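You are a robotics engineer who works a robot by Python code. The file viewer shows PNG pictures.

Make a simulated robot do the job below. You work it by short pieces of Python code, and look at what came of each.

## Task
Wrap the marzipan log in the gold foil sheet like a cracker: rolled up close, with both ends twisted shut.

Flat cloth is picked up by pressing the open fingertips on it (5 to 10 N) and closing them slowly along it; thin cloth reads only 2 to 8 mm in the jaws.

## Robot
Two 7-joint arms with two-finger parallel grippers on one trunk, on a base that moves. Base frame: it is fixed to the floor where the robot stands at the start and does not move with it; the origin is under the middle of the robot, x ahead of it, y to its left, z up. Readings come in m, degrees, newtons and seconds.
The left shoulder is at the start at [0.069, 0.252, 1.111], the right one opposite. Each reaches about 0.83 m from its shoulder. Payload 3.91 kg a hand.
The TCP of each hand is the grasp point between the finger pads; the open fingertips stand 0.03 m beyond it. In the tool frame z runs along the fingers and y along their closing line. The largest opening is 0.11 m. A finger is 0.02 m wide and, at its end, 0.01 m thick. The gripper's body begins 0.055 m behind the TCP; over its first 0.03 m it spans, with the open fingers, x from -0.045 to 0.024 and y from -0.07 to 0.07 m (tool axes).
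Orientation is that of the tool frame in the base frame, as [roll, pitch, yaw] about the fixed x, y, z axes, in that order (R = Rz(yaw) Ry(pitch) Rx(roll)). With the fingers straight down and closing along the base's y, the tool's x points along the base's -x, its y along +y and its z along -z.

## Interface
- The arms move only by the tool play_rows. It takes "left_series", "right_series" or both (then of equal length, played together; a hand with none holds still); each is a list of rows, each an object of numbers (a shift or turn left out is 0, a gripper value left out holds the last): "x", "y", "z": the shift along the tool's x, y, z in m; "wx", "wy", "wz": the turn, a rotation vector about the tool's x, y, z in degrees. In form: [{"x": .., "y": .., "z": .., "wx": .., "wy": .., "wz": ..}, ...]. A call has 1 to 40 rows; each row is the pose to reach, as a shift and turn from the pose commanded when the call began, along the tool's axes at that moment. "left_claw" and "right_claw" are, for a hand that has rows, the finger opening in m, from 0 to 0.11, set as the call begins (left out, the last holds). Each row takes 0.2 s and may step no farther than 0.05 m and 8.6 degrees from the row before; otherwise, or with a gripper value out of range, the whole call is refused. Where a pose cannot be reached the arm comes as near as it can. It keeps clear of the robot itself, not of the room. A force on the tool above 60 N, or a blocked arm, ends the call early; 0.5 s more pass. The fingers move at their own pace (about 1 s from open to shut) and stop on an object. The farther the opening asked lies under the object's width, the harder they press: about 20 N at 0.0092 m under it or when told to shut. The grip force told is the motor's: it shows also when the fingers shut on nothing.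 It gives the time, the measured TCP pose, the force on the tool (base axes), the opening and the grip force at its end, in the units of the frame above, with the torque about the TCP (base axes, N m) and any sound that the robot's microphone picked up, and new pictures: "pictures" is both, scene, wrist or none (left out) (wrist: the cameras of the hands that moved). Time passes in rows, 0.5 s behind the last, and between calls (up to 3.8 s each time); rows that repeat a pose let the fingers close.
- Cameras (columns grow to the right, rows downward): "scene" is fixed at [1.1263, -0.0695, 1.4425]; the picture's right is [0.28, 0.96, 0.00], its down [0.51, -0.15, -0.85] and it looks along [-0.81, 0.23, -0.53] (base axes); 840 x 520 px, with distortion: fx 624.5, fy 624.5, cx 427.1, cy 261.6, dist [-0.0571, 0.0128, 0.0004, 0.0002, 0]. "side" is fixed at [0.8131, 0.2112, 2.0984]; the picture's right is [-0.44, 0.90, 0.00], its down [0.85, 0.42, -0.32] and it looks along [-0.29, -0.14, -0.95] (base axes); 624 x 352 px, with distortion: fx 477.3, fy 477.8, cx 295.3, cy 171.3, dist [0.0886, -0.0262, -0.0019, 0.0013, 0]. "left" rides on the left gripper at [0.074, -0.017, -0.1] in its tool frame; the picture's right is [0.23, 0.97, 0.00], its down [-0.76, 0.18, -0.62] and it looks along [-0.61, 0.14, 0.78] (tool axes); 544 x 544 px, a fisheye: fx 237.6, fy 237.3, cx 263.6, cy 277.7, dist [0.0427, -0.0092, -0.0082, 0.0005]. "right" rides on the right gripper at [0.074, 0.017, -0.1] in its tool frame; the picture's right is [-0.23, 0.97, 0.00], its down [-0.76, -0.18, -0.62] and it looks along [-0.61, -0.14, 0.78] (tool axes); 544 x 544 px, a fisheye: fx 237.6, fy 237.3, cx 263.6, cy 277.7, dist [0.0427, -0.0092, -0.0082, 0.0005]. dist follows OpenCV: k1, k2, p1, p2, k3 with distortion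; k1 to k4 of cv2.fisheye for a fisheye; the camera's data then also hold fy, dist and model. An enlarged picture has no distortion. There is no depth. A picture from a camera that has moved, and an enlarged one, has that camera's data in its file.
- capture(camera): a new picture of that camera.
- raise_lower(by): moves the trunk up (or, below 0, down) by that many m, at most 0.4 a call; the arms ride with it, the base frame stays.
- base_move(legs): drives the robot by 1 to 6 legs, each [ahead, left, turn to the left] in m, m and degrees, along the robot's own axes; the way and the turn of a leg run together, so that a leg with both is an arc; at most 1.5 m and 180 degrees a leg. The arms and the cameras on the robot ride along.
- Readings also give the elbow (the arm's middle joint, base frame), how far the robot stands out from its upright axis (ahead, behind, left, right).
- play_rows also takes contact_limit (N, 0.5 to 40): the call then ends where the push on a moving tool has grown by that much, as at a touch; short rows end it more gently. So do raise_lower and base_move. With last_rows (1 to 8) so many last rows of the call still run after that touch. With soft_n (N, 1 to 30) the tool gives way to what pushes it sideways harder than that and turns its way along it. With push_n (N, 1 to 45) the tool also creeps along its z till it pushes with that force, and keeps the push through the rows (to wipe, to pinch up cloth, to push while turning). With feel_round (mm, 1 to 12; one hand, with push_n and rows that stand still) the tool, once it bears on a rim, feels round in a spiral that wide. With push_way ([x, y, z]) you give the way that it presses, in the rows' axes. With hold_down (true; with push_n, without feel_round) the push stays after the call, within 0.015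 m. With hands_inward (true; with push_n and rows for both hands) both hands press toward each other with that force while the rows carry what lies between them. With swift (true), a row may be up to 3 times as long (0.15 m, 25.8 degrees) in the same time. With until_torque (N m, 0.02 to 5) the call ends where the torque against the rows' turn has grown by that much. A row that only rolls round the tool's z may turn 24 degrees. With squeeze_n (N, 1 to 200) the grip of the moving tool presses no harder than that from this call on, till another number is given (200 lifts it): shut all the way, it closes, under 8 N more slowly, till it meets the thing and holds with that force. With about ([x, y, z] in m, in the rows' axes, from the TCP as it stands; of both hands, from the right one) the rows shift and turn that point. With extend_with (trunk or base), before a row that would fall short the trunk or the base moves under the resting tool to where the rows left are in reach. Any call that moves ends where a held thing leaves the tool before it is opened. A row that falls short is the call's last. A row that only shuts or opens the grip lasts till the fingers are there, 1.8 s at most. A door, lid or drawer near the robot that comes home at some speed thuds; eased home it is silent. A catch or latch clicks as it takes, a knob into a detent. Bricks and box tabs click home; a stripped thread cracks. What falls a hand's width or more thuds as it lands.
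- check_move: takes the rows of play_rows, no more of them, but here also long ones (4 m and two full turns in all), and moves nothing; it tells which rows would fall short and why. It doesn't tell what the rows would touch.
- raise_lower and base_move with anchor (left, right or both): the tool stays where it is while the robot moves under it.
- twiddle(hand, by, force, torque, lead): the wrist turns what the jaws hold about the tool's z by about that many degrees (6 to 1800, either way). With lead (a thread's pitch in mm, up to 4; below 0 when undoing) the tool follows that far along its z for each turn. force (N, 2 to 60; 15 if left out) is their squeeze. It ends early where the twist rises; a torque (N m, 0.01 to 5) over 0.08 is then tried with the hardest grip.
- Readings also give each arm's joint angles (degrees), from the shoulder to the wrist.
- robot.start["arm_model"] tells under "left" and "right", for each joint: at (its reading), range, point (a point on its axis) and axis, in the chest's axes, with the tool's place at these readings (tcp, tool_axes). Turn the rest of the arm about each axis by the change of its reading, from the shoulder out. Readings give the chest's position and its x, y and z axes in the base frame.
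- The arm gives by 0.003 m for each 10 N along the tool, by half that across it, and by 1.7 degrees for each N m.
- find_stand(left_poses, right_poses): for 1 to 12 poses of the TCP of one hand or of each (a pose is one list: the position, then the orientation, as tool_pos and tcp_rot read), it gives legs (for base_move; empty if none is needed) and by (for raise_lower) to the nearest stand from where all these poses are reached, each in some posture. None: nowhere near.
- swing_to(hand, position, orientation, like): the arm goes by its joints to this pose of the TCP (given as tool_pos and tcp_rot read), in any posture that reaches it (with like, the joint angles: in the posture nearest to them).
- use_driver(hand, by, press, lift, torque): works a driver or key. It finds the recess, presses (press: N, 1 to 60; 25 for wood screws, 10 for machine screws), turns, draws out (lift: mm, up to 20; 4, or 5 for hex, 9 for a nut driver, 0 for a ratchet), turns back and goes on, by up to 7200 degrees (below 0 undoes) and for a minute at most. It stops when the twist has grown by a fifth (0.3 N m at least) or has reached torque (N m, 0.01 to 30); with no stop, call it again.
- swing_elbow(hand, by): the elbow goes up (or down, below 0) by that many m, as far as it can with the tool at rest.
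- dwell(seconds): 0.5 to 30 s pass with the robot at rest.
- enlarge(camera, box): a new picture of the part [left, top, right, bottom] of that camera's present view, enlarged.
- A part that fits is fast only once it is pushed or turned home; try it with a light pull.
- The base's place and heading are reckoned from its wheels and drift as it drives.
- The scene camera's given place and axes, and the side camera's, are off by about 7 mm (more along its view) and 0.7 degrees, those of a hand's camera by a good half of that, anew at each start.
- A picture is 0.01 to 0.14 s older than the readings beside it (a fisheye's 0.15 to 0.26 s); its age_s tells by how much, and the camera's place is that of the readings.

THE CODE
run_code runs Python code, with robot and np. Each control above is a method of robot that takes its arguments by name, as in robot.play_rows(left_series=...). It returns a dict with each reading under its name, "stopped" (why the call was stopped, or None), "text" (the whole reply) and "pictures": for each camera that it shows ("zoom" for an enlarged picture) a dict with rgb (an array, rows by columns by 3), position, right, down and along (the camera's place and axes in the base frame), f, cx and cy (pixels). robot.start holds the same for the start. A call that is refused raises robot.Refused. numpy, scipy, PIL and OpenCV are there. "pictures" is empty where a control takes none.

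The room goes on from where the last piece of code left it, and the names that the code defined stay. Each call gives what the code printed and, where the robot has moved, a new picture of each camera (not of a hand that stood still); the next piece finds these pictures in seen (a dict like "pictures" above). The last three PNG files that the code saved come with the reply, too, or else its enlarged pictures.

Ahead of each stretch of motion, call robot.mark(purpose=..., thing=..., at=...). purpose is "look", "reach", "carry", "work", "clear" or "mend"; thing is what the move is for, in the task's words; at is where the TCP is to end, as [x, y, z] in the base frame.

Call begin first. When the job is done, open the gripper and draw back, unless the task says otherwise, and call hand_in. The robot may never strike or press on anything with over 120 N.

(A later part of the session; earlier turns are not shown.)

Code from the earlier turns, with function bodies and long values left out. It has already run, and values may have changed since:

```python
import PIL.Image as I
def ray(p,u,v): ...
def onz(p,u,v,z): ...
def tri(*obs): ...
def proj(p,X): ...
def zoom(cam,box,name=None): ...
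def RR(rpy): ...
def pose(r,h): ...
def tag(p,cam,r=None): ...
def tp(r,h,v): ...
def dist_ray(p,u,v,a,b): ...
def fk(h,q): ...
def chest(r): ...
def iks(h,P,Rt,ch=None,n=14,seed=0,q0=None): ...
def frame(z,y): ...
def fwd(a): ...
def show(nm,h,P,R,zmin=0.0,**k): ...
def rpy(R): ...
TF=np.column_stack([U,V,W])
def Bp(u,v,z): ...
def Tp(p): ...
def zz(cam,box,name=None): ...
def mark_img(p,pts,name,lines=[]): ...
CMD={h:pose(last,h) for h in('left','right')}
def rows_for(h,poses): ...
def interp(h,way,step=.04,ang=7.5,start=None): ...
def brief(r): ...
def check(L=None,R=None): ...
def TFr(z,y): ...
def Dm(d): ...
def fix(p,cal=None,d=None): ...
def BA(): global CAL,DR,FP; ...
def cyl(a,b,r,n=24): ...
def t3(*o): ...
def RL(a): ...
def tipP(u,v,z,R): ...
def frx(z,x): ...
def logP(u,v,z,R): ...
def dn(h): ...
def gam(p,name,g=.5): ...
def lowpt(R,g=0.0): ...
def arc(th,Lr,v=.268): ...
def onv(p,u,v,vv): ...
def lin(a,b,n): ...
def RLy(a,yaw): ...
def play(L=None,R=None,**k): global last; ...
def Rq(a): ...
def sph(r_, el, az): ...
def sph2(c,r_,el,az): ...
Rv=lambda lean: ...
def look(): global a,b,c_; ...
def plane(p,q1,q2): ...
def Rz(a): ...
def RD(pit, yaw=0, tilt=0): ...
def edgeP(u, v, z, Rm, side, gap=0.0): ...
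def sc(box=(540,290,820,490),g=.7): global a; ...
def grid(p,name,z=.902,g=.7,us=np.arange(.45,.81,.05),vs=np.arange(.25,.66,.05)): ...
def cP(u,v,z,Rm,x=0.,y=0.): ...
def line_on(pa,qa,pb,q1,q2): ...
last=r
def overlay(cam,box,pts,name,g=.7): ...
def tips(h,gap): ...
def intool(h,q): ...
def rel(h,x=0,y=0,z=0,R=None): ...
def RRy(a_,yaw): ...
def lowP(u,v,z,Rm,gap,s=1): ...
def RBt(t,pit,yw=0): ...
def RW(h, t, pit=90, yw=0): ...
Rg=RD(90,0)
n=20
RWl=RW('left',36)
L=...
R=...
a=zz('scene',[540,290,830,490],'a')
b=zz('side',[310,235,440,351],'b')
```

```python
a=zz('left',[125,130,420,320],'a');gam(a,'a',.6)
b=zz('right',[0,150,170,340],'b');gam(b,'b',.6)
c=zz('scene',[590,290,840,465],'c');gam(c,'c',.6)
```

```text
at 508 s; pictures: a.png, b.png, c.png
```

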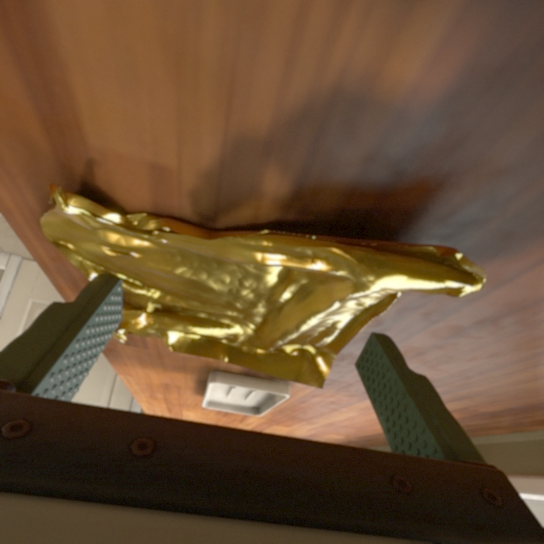

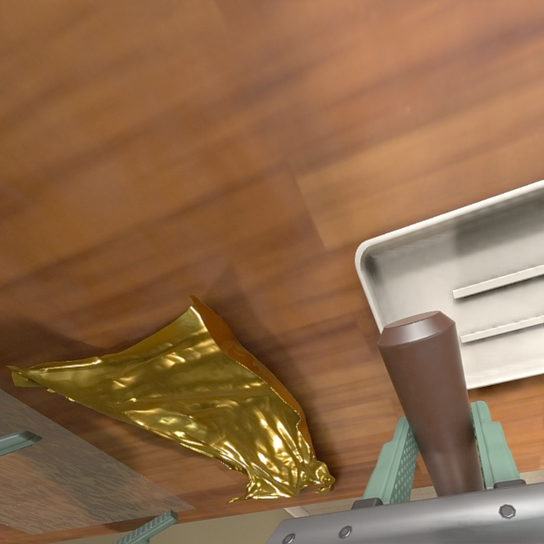

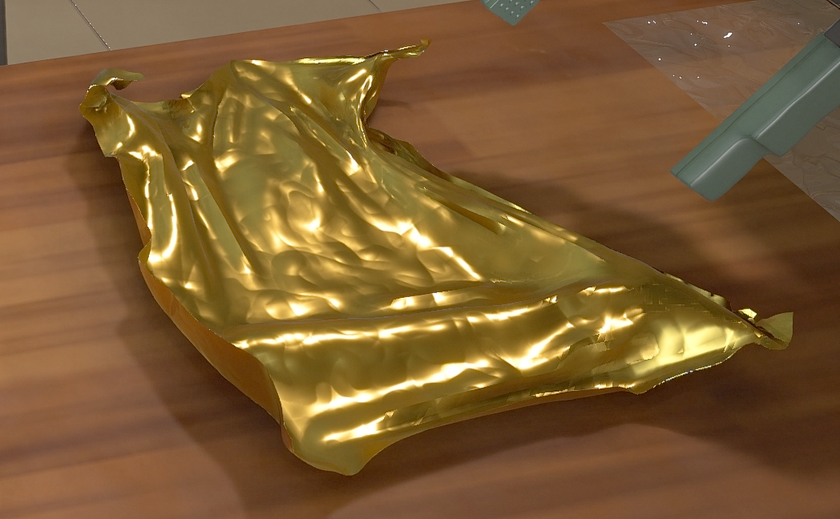

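```python
RWl=RW('left',45)
robot.mark(purpose='carry',thing='marzipan log (onto the foil, to smooth it)',at=list(Bp(.622,.437,.937)))
L=interp('left',[(*cP(.627,.52,.945,RWl,.01,0),.02),(*cP(.627,.505,.92,RWl,.01,0),.012),(*cP(.627,.503,.887,RWl,.01,0),.007)])
R=interp('right',[(Bp(.625,.39,1.01),Rg,.03),(Bp(.622,.437,.975),Rg,.02),(Bp(.622,.437,.937),Rg,.007)])
print(len(L),len(R),robot.check_move(left_series=rows_for('left',L+[L[-1]]*(len(R)-len(L))),right_series=rows_for('right',R))['text'][:300])
play(L,R)
a=zz('scene',[540,290,830,490],'a');gam(a,'a',.7)
```

```text
11 15 every row is in reach
t 511.4 stopped None
left uvz [0.6294 0.518  0.9284] z [-0.   -0.72 -0.69] y [ 1. -0.  0.] F [-2.3  3.  23.3] M [-0.27  0.3  -0.14] gap 0.1099 0.1 q [89.3, 32.7, -102.6, 77.7, 130.2, -42.2, -71.1]
right uvz [0.6213 0.4379 0.938 ] z [ 0.  0. -1.] y [ 0. -1. -0.] F [ 0.1 -0.3  2. ] M [0.   0.   0.02] gap 0.0398 19.6 q [86.4, 5.7, -86.1, 67.0, -104.9, 86.0, 61.0]
  > left joints allow a turn about the tool's z of: [110.0, -260.0]
  > right joints allow a turn about the tool's z of: [110.0, -230.0]
at 511 s; pictures: scene, right, left, side, a.png
```

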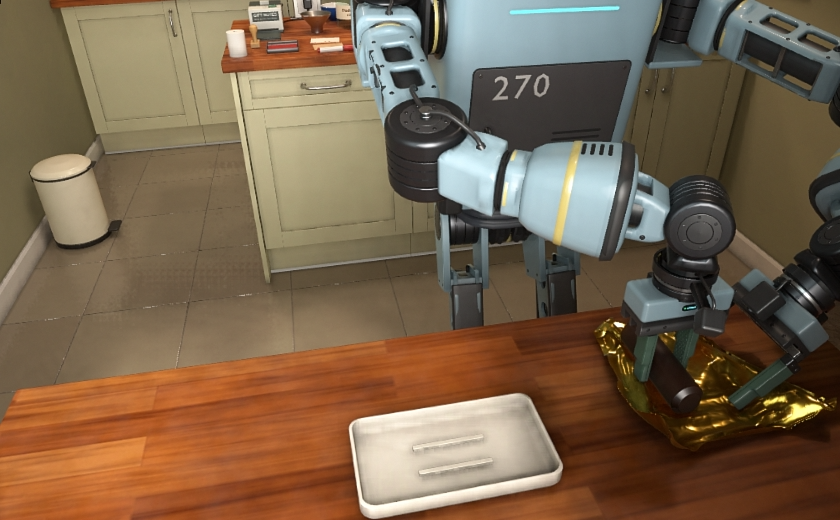

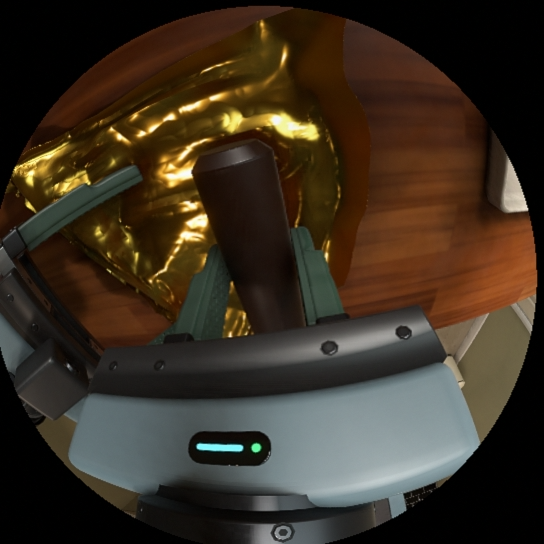

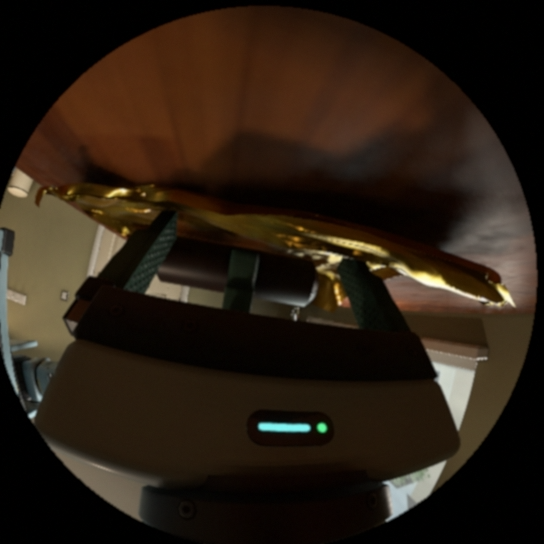

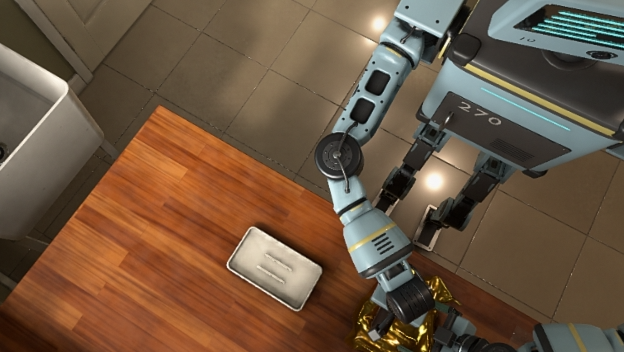

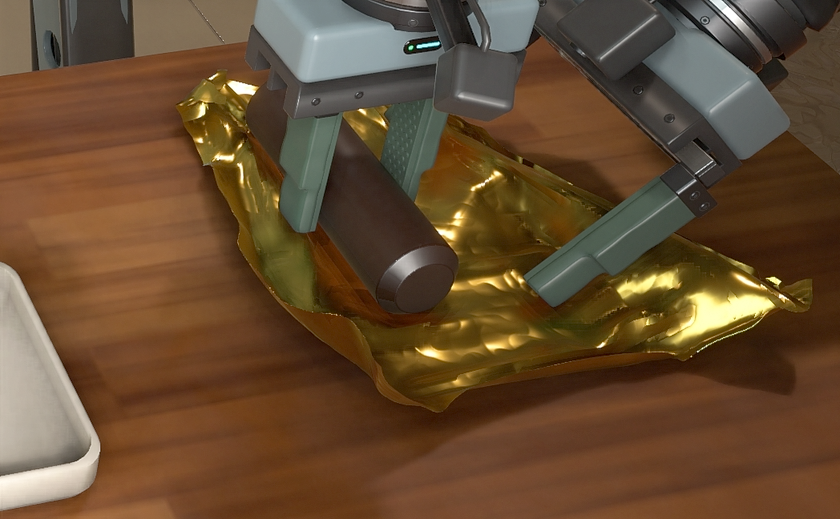

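```python
robot.mark(purpose='work',thing='gold foil sheet (smooth it with the log)',at=list(Bp(.622,.375,.933)))
R=interp('right',[(Bp(.622,.432,.933),Rg,.005),(Bp(.622,.375,.933),Rg,.008)])
play(None,R)
a=zz('scene',[540,290,830,490],'a');gam(a,'a',.7)
```

```text
t 513.8 stopped None
left uvz [0.6295 0.5179 0.9284] z [-0.   -0.72 -0.69] y [ 1. -0.  0.] F [-1.7  1.6 21.4] M [-0.26  0.24 -0.07] gap 0.1099 0.1 q [89.4, 32.7, -102.6, 77.7, 130.2, -42.2, -71.0]
right uvz [0.622  0.3773 0.938 ] z [ 0.    0.01 -1.  ] y [ 0.01 -1.   -0.01] F [0.3 2.8 7.5] M [0.06 0.07 0.  ] gap 0.04 19.5 q [86.0, 15.6, -85.6, 75.5, -104.6, 85.9, 59.6]
  > right joints allow a turn about the tool's z of: [140.0, -230.0]
at 514 s; pictures: scene, right, side, a.png
```

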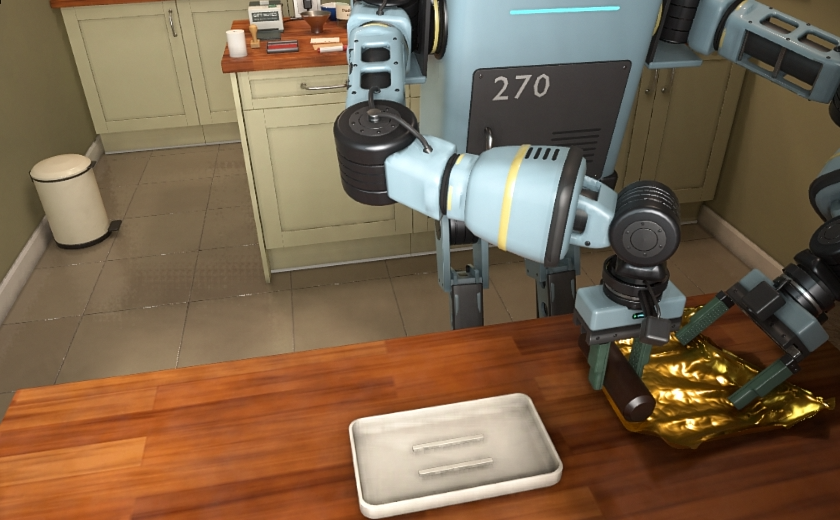

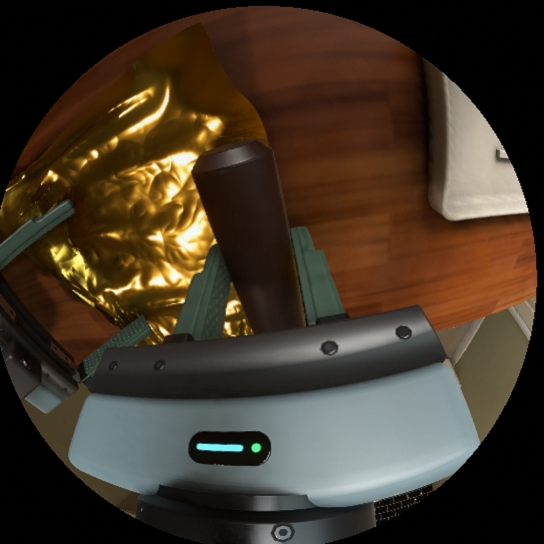

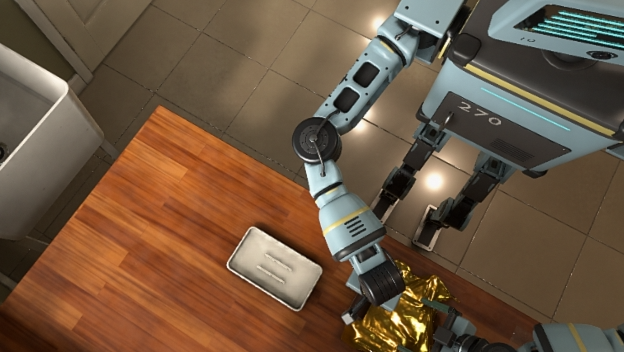

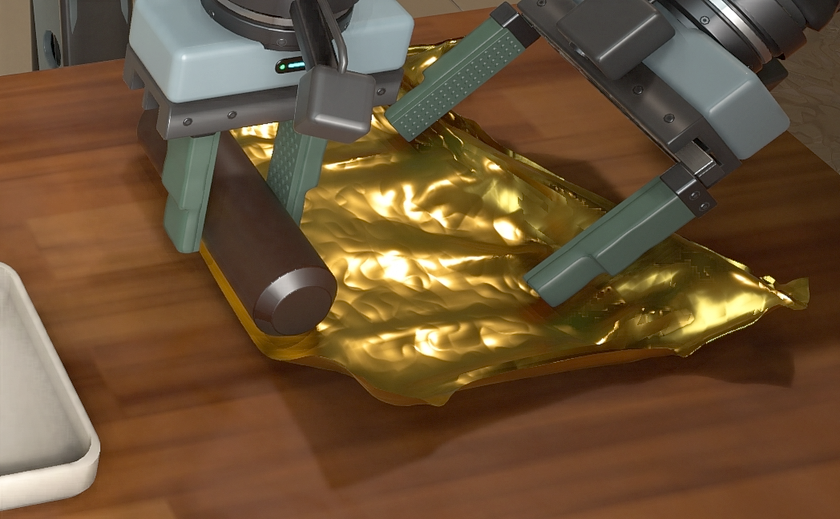

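```python
R=interp('right',[(Bp(.622,.345,.934),Rg,.008),(Bp(.622,.325,.95),Rg,.012),(Bp(.622,.31,.985),Rg,.02)])
play(None,R)
a=zz('scene',[540,290,830,490],'a');grid(a,'a')
b=zz('right',[0,10,260,380],'b');gam(b,'b',.6)
c=zz('side',[310,235,450,351],'c');grid(c,'c')
```

```text
t 516.8 stopped None
left uvz [0.6296 0.5179 0.9284] z [-0.   -0.72 -0.69] y [ 1. -0.  0.] F [-2.9  2.  22. ] M [-0.27  0.27 -0.07] gap 0.1099 0.0 q [89.5, 32.7, -102.7, 77.8, 130.1, -42.1, -70.9]
right uvz [0.6243 0.3088 0.9855] z [ 0.  0. -1.] y [ 0. -1. -0.] F [-0.6  0.1 -2.2] M [-0.    0.02  0.  ] gap 0.04 19.4 q [89.5, 25.9, -83.1, 83.6, -101.1, 90.1, 56.9]
  > right joints allow a turn about the tool's z of: [120.0, -230.0]
at 517 s; pictures: scene, right, side, a.png, b.png, c.png
```

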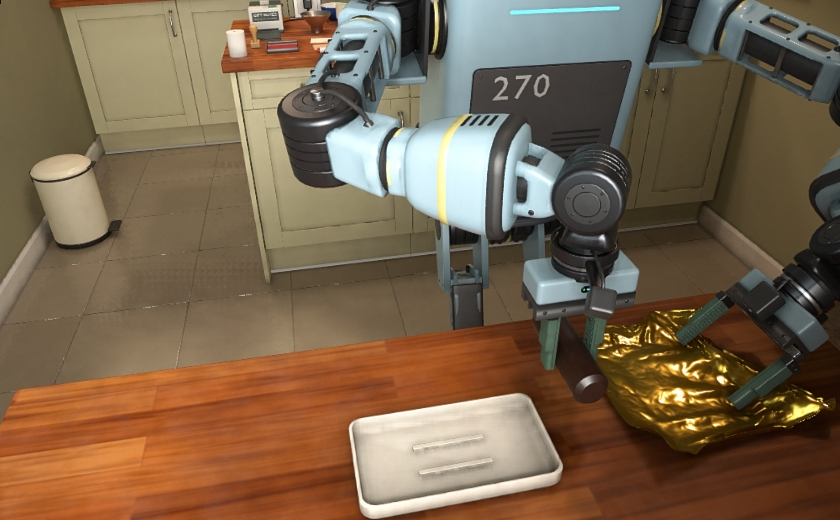

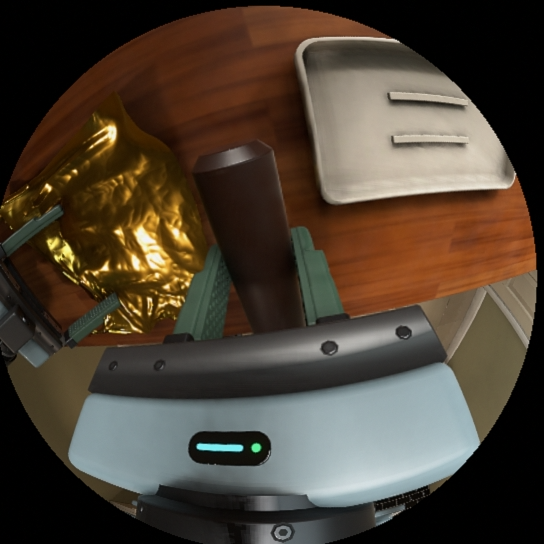

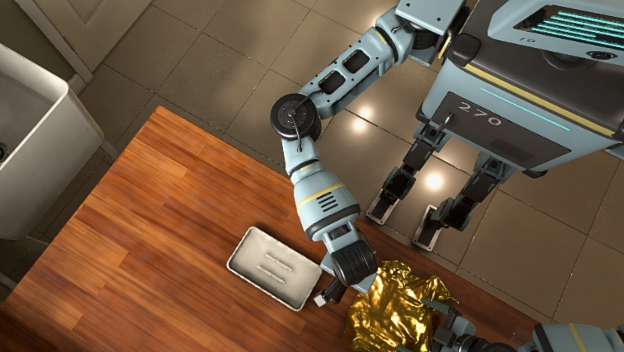

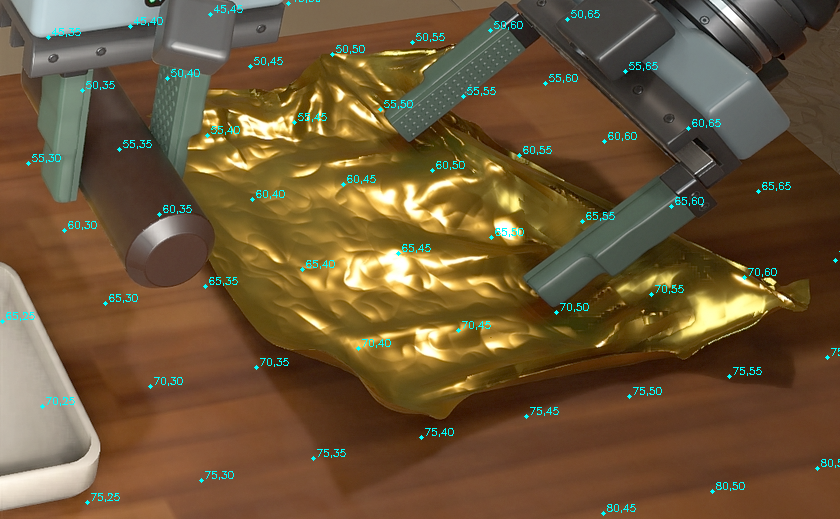

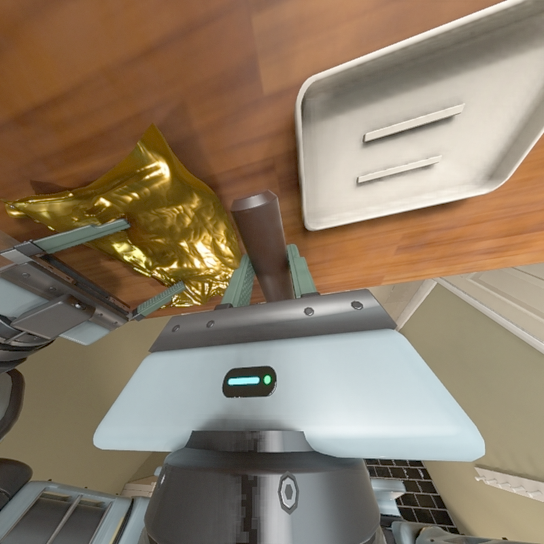

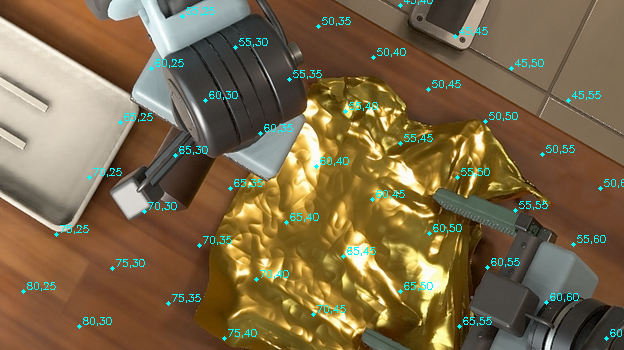

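```python
for pit in (90,82,75):
    for u in (.70,.73,.76,.78):
        Rm=RRy(pit,0)
        P=[(Bp(u,.42,.936),Rm)]
        t=robot.check_move(right_series=rows_for('right',P))['text']
        print(pit,u,t[:160].replace('\n',' | '))
for u in (.52,.49):
    t=robot.check_move(right_series=rows_for('right',[(Bp(u,.42,.936),RRy(90,0))]))['text'];print(u,t[:200])
print(np.round(TF.T@RRy(90,0),2), np.round(TF.T@RD(90,-90),2))
a=zz('scene',[640,380,840,470],'a');gam(a,'a',.6)
b=zz('scene',[570,290,730,385],'b');gam(b,'b',.6)
```

```text
90 0.7 every row is in reach
90 0.73 right hand would fall short: row 1 (row 1: the arm is stretched; short by 0.018 m and 9.0 degrees; the last pose is in reach with the trunk moved by -0.05 m; wi
90 0.76 right hand would fall short: row 1 (row 1: the arm is stretched; short by 0.047 m and 22.0 degrees; the last pose is in reach with the trunk moved by -0.1 m; wi
90 0.78 right hand would fall short: row 1 (row 1: the arm is stretched; short by 0.065 m and 29.0 degrees; no clear posture reaches the last pose from here; it does wi
82 0.7 every row is in reach
82 0.73 every row is in reach
82 0.76 right hand would fall short: row 1 (row 1: the arm is stretched; short by 0.023 m and 11.0 degrees; the last pose is in reach with the trunk moved by -0.05 m; w
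82 0.78 right hand would fall short: row 1 (row 1: joint 4 at its end (1 is at the shoulder); short by 0.044 m and 19.0 degrees; the last pose is in reach with the trun
75 0.7 every row is in reach
75 0.73 every row is in reach
75 0.76 every row is in reach
75 0.78 right hand would fall short: row 1 (row 1: the arm is stretched; short by 0.022 m and 9.0 degrees; the last pose is in reach with the trunk moved by -0.05 m; wi
0.52 every row is in reach
0.49 every row is in reach
[[ 0. -1.  0.]
 [-1.  0.  0.]
 [ 0. -0. -1.]] [[ 0. -1.  0.]
 [-1. -0. -0.]
 [ 0.  0. -1.]]
at 517 s; pictures: scene, side, a.png, b.png
```

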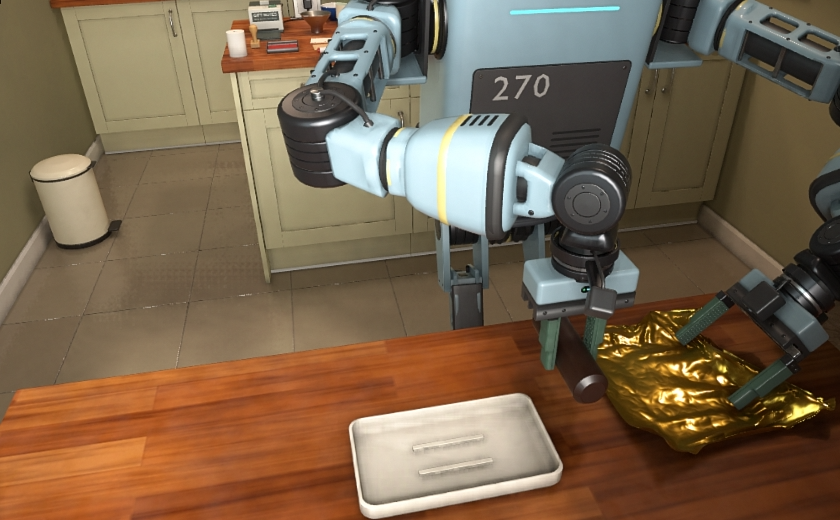

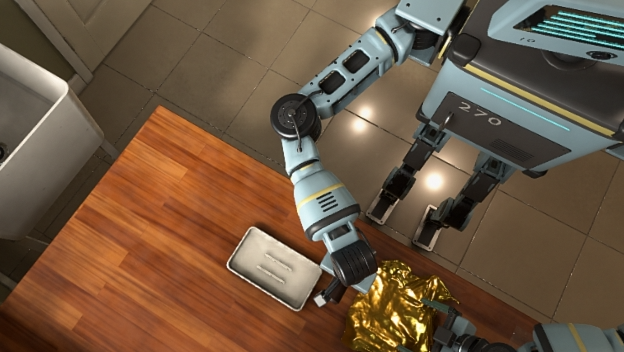

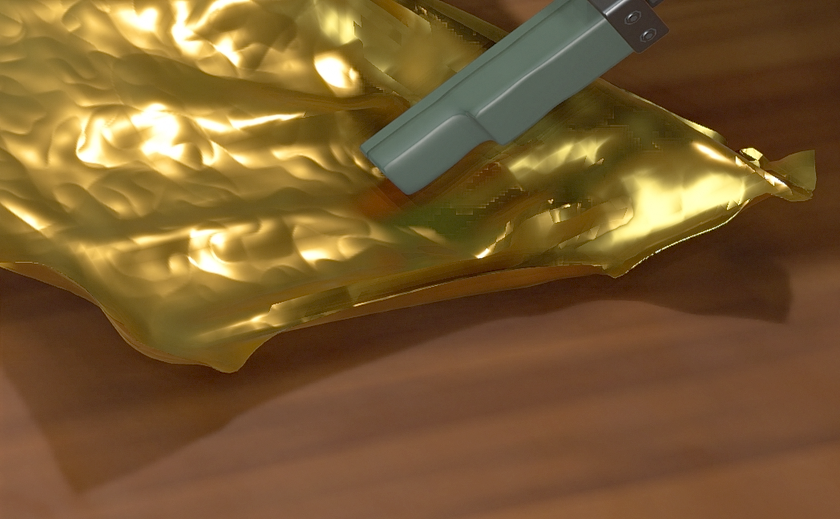

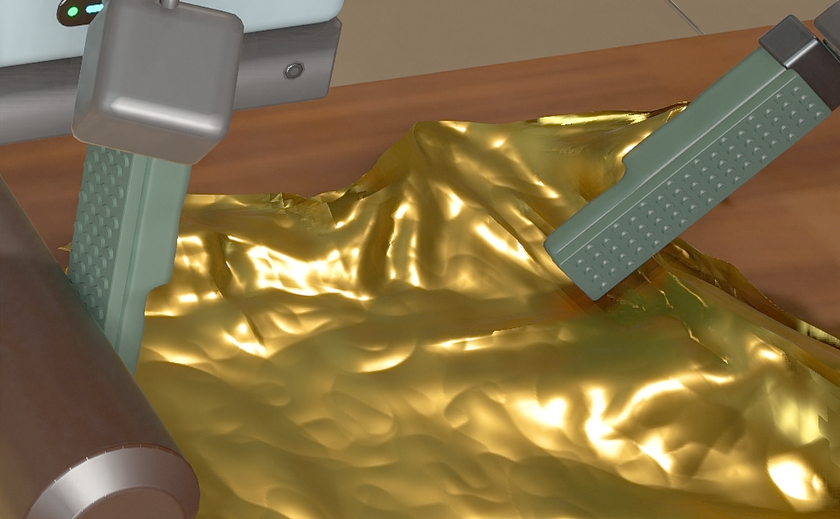

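```python
dlog=.017
def logP(u,v,z,Rm): return (Bp(u,v,z)-dlog*Rm[:,2],Rm)
R8=RRy(80,0);R7=RRy(76,0)
robot.mark(purpose='work',thing='gold foil sheet (smooth its far side with the log)',at=list(logP(.765,.445,.917,R7)[0]))
R=interp('right',[(*logP(.655,.40,.965,R8),.02),(*logP(.66,.41,.917,R8),.012),(*logP(.72,.412,.917,R7),.009),(*logP(.765,.44,.917,R7),.009)])
print(len(R),robot.check_move(right_series=rows_for('right',R))['text'][:300])
play(None,R)
a=zz('scene',[540,290,830,490],'a');grid(a,'a')
```

```text
31 right hand would fall short: row 31 (row 31: the arm is stretched; short by 0.011 m and 0.0 degrees; the last pose is in reach with the trunk moved by -0.15 m; with extend_with the robot looks for a place from which the rows are in reach)
t 523.3 stopped None
left uvz [0.6296 0.5177 0.9285] z [ 0.   -0.72 -0.69] y [1. 0. 0.] F [-1.1  3.1 20.3] M [-0.26  0.27  0.04] gap 0.1097 0.0 q [89.2, 32.6, -102.7, 77.5, 130.2, -42.0, -70.9]
right uvz [0.7515 0.4348 0.9389] z [ 0.24  0.   -0.97] y [-0.97 -0.01 -0.24] F [-3.5 -1.1  7.7] M [0.08 0.09 0.02] gap 0.04 20.5 q [88.1, -17.0, -75.1, 12.5, -118.4, 69.2, 120.9]
  > right hand out of reach, approached as far as the arm can: row 30 (row 30: the arm is stretched; short by 0.003 m and 0.0 degrees)
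  > right joints allow a turn about the tool's z of: [0.0, -290.0]
at 523 s; pictures: scene, right, side, a.png
```

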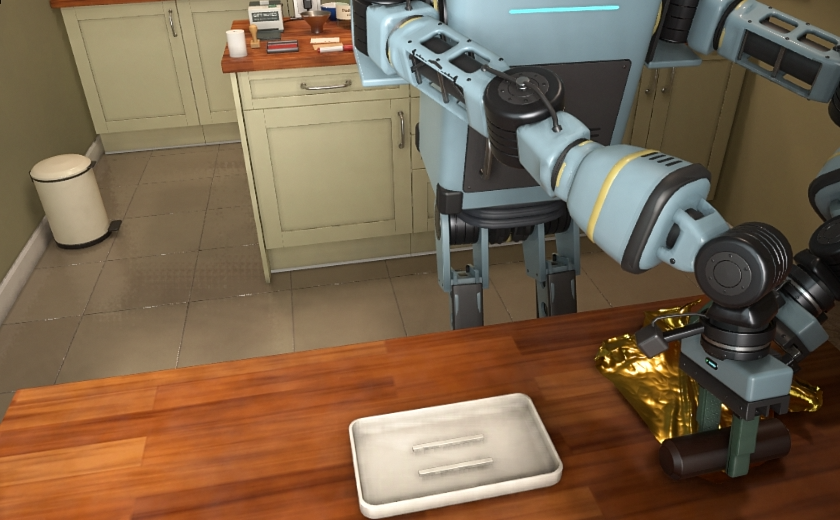

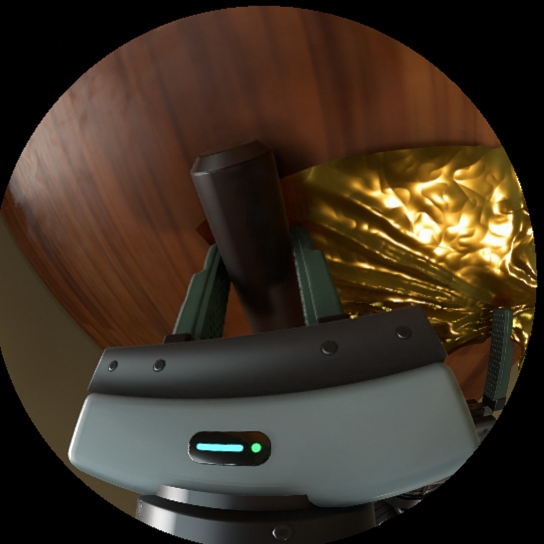

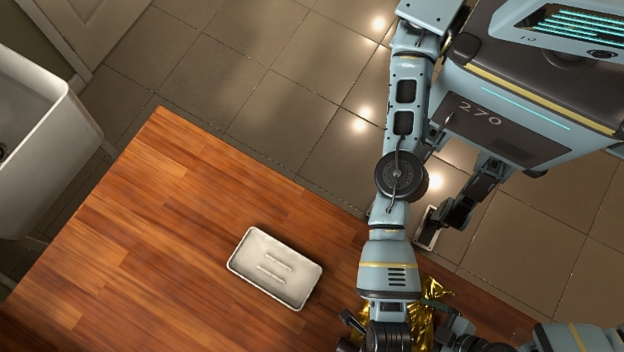

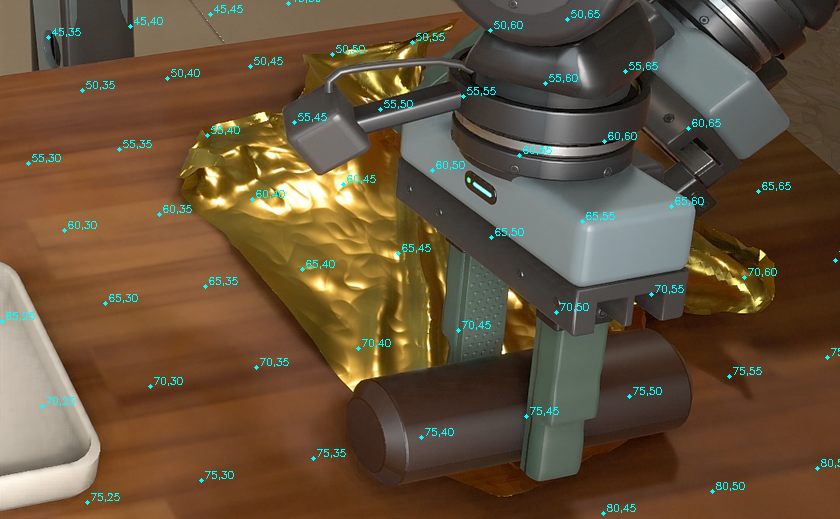

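```python
CMD['right']=(pose(last,'right')[0]-np.array([0,0,.004]),R7)
R9=RRy(90,0)
robot.mark(purpose='carry',thing='marzipan log (back to the middle of the foil)',at=list(logP(.63,.40,.985,R9)[0]))
R=interp('right',[(*logP(.748,.43,.95,R7),.015),(*logP(.70,.405,.985,R8),.025),(*logP(.63,.40,.985,R9),.025)])
print(len(R),robot.check_move(right_series=rows_for('right',R))['text'][:300])
play(None,R)
a=zz('scene',[540,290,840,510],'a');grid(a,'a')
b=zz('left',[110,130,450,330],'b');gam(b,'b',.6)
```

```text
9 every row is in reach
t 525.6 stopped None
left uvz [0.6298 0.5177 0.9284] z [ 0.   -0.72 -0.69] y [1. 0. 0.] F [-2.6  2.  20.4] M [-0.27  0.28  0.01] gap 0.1099 0.0 q [89.3, 32.6, -102.7, 77.6, 130.2, -42.1, -70.9]
right uvz [0.6322 0.3978 1.    ] z [ 0. -0. -1.] y [-1.   -0.01  0.  ] F [-0.3 -0.1 -2. ] M [0.01 0.04 0.05] gap 0.0399 19.7 q [87.3, 11.0, -76.5, 72.6, -106.7, 95.8, 148.9]
  > right joints allow a turn about the tool's z of: [20.0, -320.0]
at 526 s; pictures: scene, right, side, a.png, b.png
```

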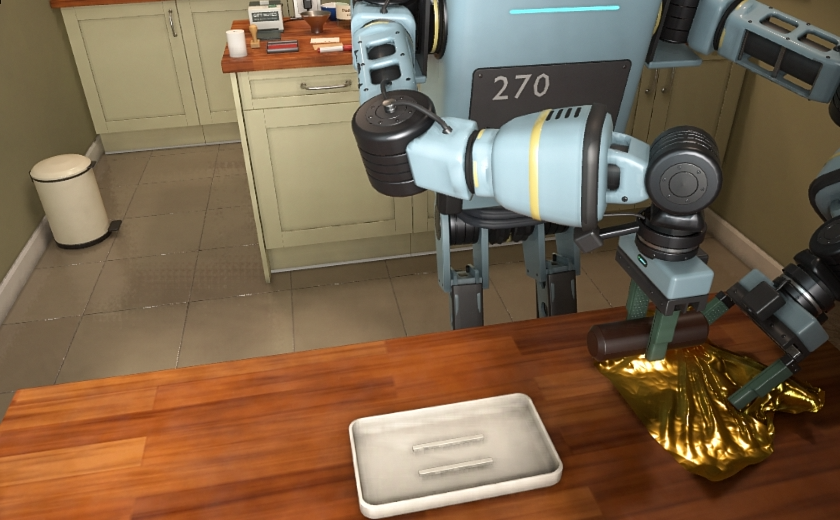

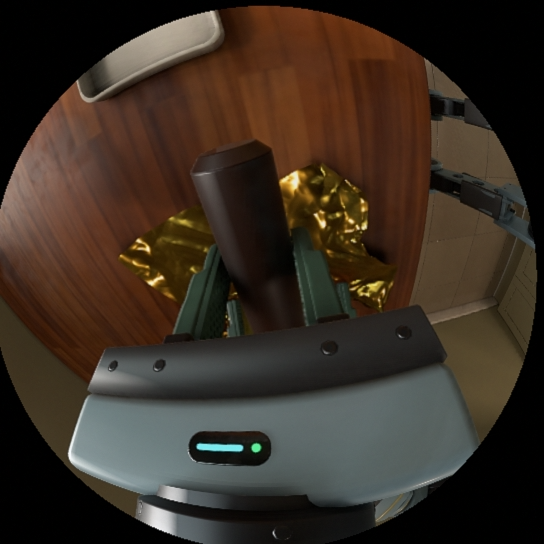

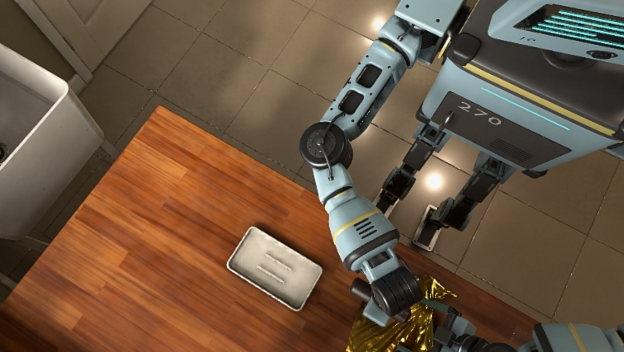

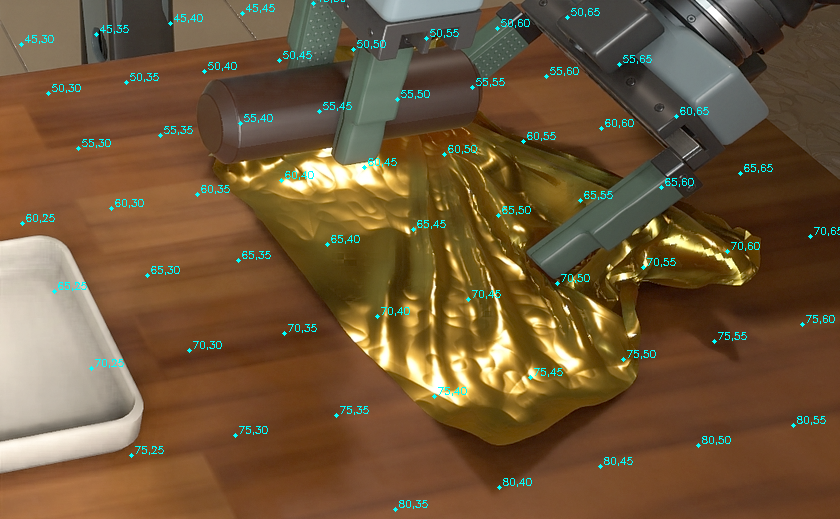

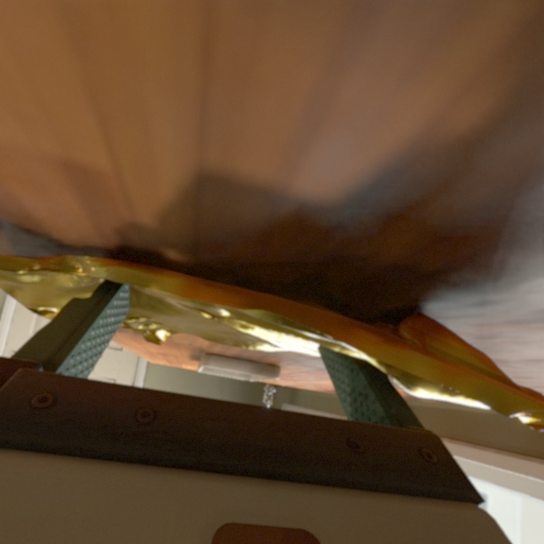

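```python
robot.mark(purpose='work',thing='gold foil sheet (smooth its near side with the log)',at=list(logP(.495,.405,.917,R9)[0]))
R=interp('right',[(*logP(.635,.41,.94,R9),.02),(*logP(.63,.41,.917,R9),.01),(*logP(.495,.405,.917,R9),.01)])
print(len(R),robot.check_move(right_series=rows_for('right',R))['text'][:300])
play(None,R)
a=zz('scene',[540,290,840,510],'a');grid(a,'a')
```

```text
20 every row is in reach
t 530.0 stopped None
left uvz [0.6298 0.5177 0.9284] z [-0.   -0.72 -0.7 ] y [ 1. -0.  0.] F [-1.7  1.9 20.9] M [-0.22  0.31 -0.04] gap 0.1098 0.1 q [89.2, 32.6, -102.6, 77.5, 130.2, -42.1, -71.0]
right uvz [0.4964 0.4021 0.9373] z [ 0.01  0.   -1.  ] y [-1.   -0.   -0.01] F [ 4.9 -0.1 10.2] M [-0.05 -0.14  0.01] gap 0.04 19.9 q [76.5, 19.3, -81.0, 103.4, -113.6, 95.3, 170.9]
  > right joints allow a turn about the tool's z of: [10.0, -350.0]
at 531 s; pictures: scene, right, side, a.png
```

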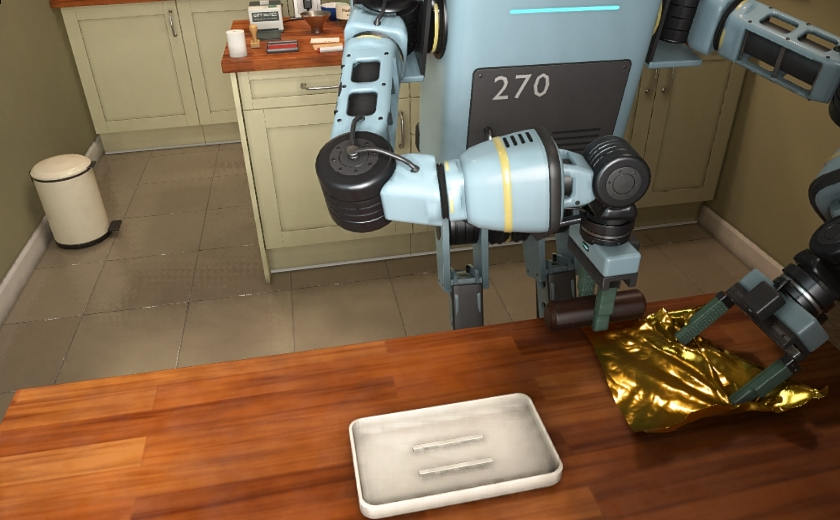

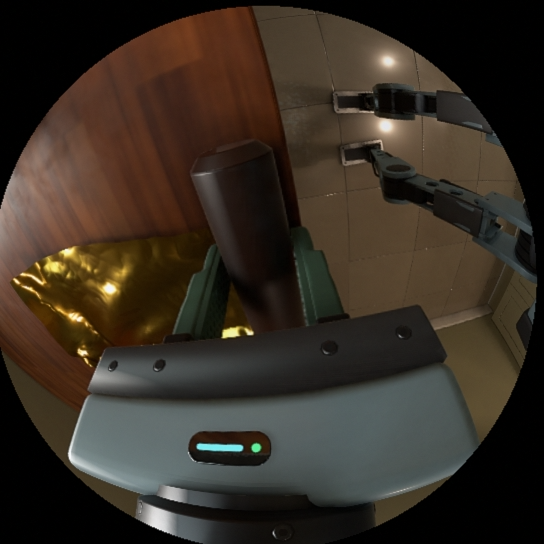

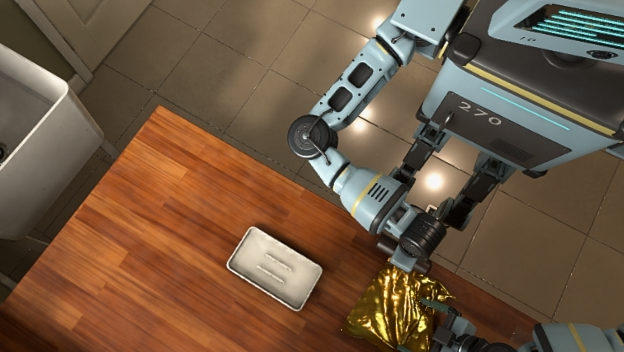

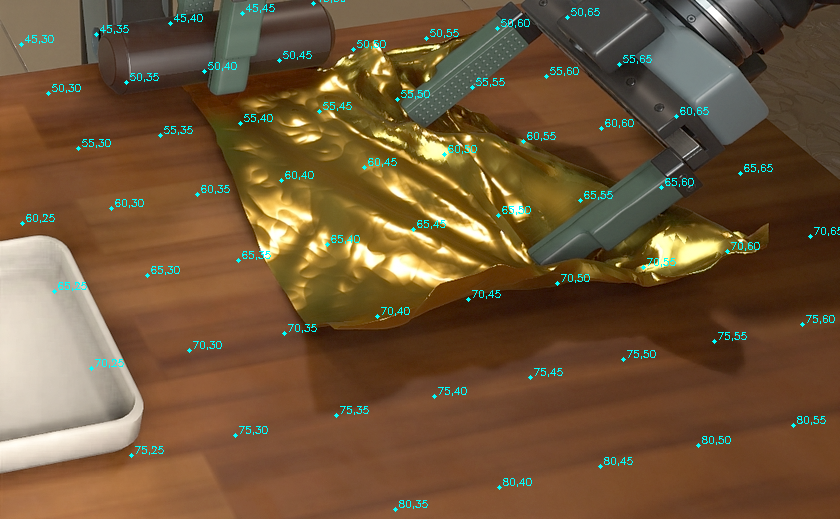

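```python
a=zz('scene',[580,305,760,445],'a');gam(a,'a',.6)
b=zz('side',[325,255,445,351],'b');gam(b,'b',.7)
c=zz('right',[0,190,260,400],'c');gam(c,'c',.55)
```

```text
at 539 s; pictures: a.png, b.png, c.png
```

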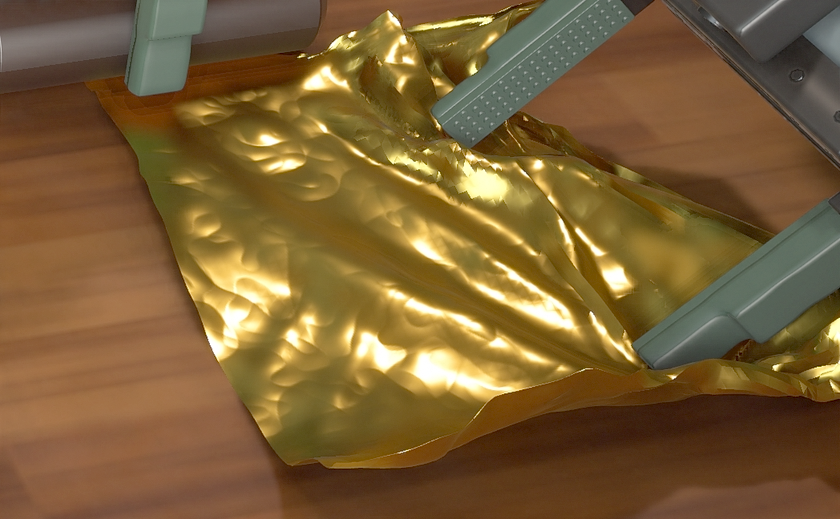

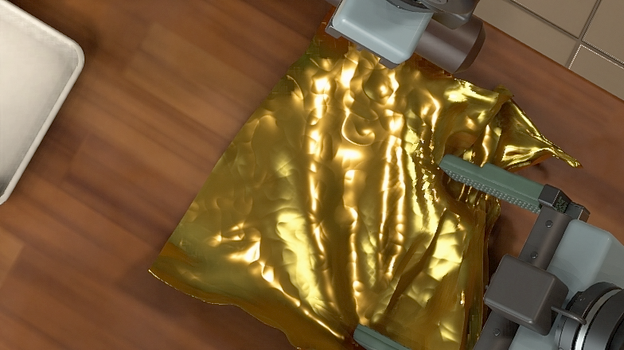

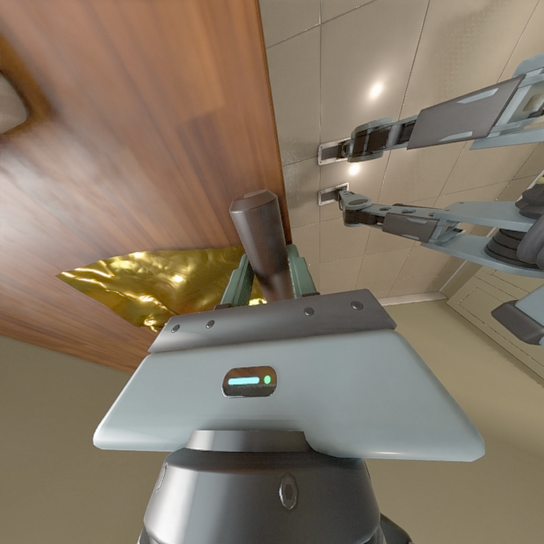

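```python
C_,e=t3((a,290,465),(b,148,271),(c,55,275));print('C',C_,e)
B_=Tp(onz(fix(a),86,83,.902));print('B',B_, np.linalg.norm(C_-B_))
print('A',t3((b,583,166),(zz('scene',[660,280,760,345],'a'),0,0))[0] if False else '')
a2=zz('scene',[640,285,760,360],'a');gam(a2,'a',.6)
a3=zz('scene',[720,360,840,440],'c');gam(a3,'c',.6)
```

```text
C [0.7266 0.3545 0.9335] [0.009, 0.0045, 0.006]
B [0.5114 0.3813 0.902 ] 0.2191096600693337
A
at 544 s; pictures: a.png, c.png
```

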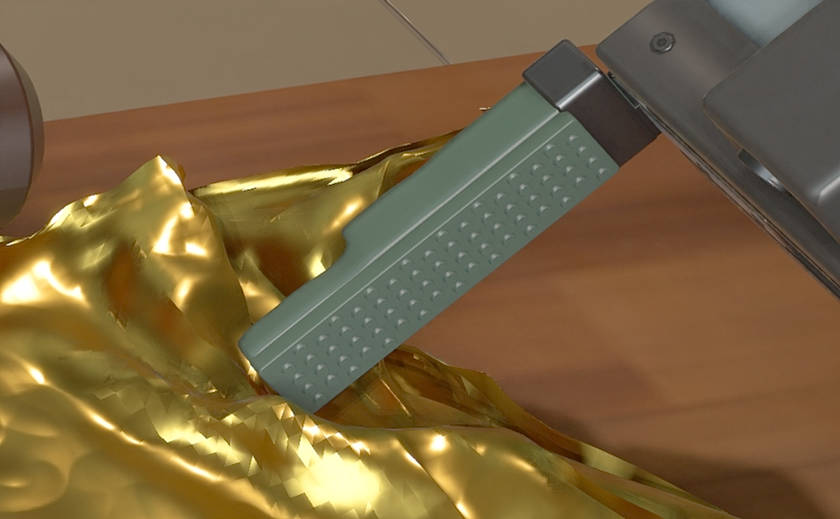

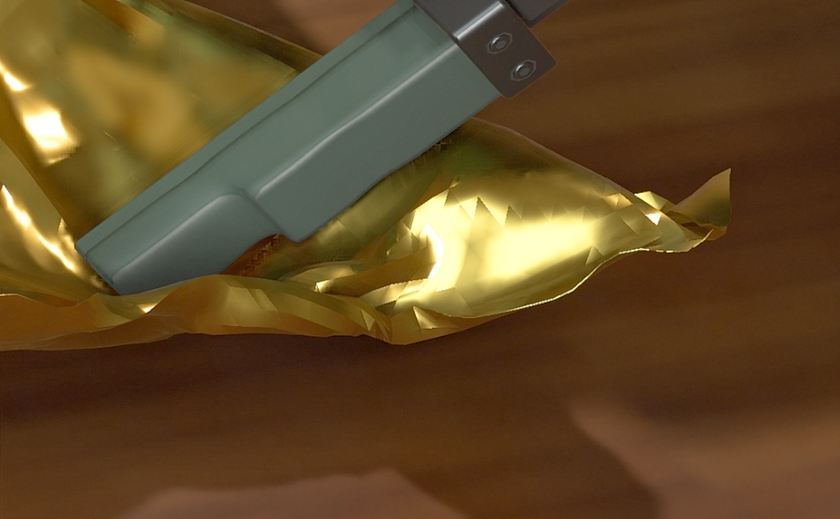

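```python
for cam,nm in(('scene','a'),('side','b')):
    p=robot.start['pictures'][cam]
    im=I.fromarray((255*(p['rgb']/255.)**.8).astype(np.uint8))
    if cam=='scene': im.crop((330,300,690,520)).resize((1080,660),I.LANCZOS).save('a.png')
    else: im.crop((210,170,410,330)).resize((1000,800),I.LANCZOS).save('b.png')
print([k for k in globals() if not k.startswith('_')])
```

```text
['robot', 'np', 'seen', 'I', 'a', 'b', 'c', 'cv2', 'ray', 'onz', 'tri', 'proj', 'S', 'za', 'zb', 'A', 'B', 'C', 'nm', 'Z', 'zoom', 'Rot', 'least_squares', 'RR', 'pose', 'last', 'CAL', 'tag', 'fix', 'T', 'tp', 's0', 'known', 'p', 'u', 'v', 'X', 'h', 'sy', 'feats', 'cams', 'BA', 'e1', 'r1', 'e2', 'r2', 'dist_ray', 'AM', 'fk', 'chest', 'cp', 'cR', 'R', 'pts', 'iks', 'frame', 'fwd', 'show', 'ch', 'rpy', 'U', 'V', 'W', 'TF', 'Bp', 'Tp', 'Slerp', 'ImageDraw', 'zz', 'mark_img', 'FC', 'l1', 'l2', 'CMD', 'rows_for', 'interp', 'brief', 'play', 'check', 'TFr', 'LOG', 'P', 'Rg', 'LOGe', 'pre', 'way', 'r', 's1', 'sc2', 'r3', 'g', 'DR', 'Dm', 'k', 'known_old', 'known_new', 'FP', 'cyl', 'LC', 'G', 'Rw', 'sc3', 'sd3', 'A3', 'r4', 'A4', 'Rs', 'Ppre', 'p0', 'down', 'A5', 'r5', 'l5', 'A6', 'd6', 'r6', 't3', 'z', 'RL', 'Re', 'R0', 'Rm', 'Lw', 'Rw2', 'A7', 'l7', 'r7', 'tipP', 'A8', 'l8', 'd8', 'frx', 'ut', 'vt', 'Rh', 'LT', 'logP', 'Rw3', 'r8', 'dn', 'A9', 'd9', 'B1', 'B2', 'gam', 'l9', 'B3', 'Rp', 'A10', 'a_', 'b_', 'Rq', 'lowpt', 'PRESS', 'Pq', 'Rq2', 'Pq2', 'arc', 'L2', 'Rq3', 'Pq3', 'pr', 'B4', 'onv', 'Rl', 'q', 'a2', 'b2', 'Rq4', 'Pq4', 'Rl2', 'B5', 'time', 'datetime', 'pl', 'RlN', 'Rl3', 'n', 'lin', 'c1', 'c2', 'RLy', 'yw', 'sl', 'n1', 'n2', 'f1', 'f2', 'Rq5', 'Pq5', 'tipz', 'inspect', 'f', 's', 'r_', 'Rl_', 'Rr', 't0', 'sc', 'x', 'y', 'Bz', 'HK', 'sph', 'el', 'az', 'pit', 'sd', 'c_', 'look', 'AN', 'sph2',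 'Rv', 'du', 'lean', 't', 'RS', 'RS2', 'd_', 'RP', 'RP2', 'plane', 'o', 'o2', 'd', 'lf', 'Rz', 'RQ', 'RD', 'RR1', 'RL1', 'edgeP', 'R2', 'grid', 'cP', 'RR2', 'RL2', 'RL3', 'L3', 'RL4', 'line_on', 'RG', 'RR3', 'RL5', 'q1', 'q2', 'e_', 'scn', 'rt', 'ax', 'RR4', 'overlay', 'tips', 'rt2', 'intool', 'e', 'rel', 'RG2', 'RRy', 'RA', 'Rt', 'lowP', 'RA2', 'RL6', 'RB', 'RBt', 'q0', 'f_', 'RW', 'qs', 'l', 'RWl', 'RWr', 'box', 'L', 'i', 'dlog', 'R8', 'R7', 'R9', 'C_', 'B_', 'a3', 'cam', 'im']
at 544 s; pictures: a.png, b.png
```

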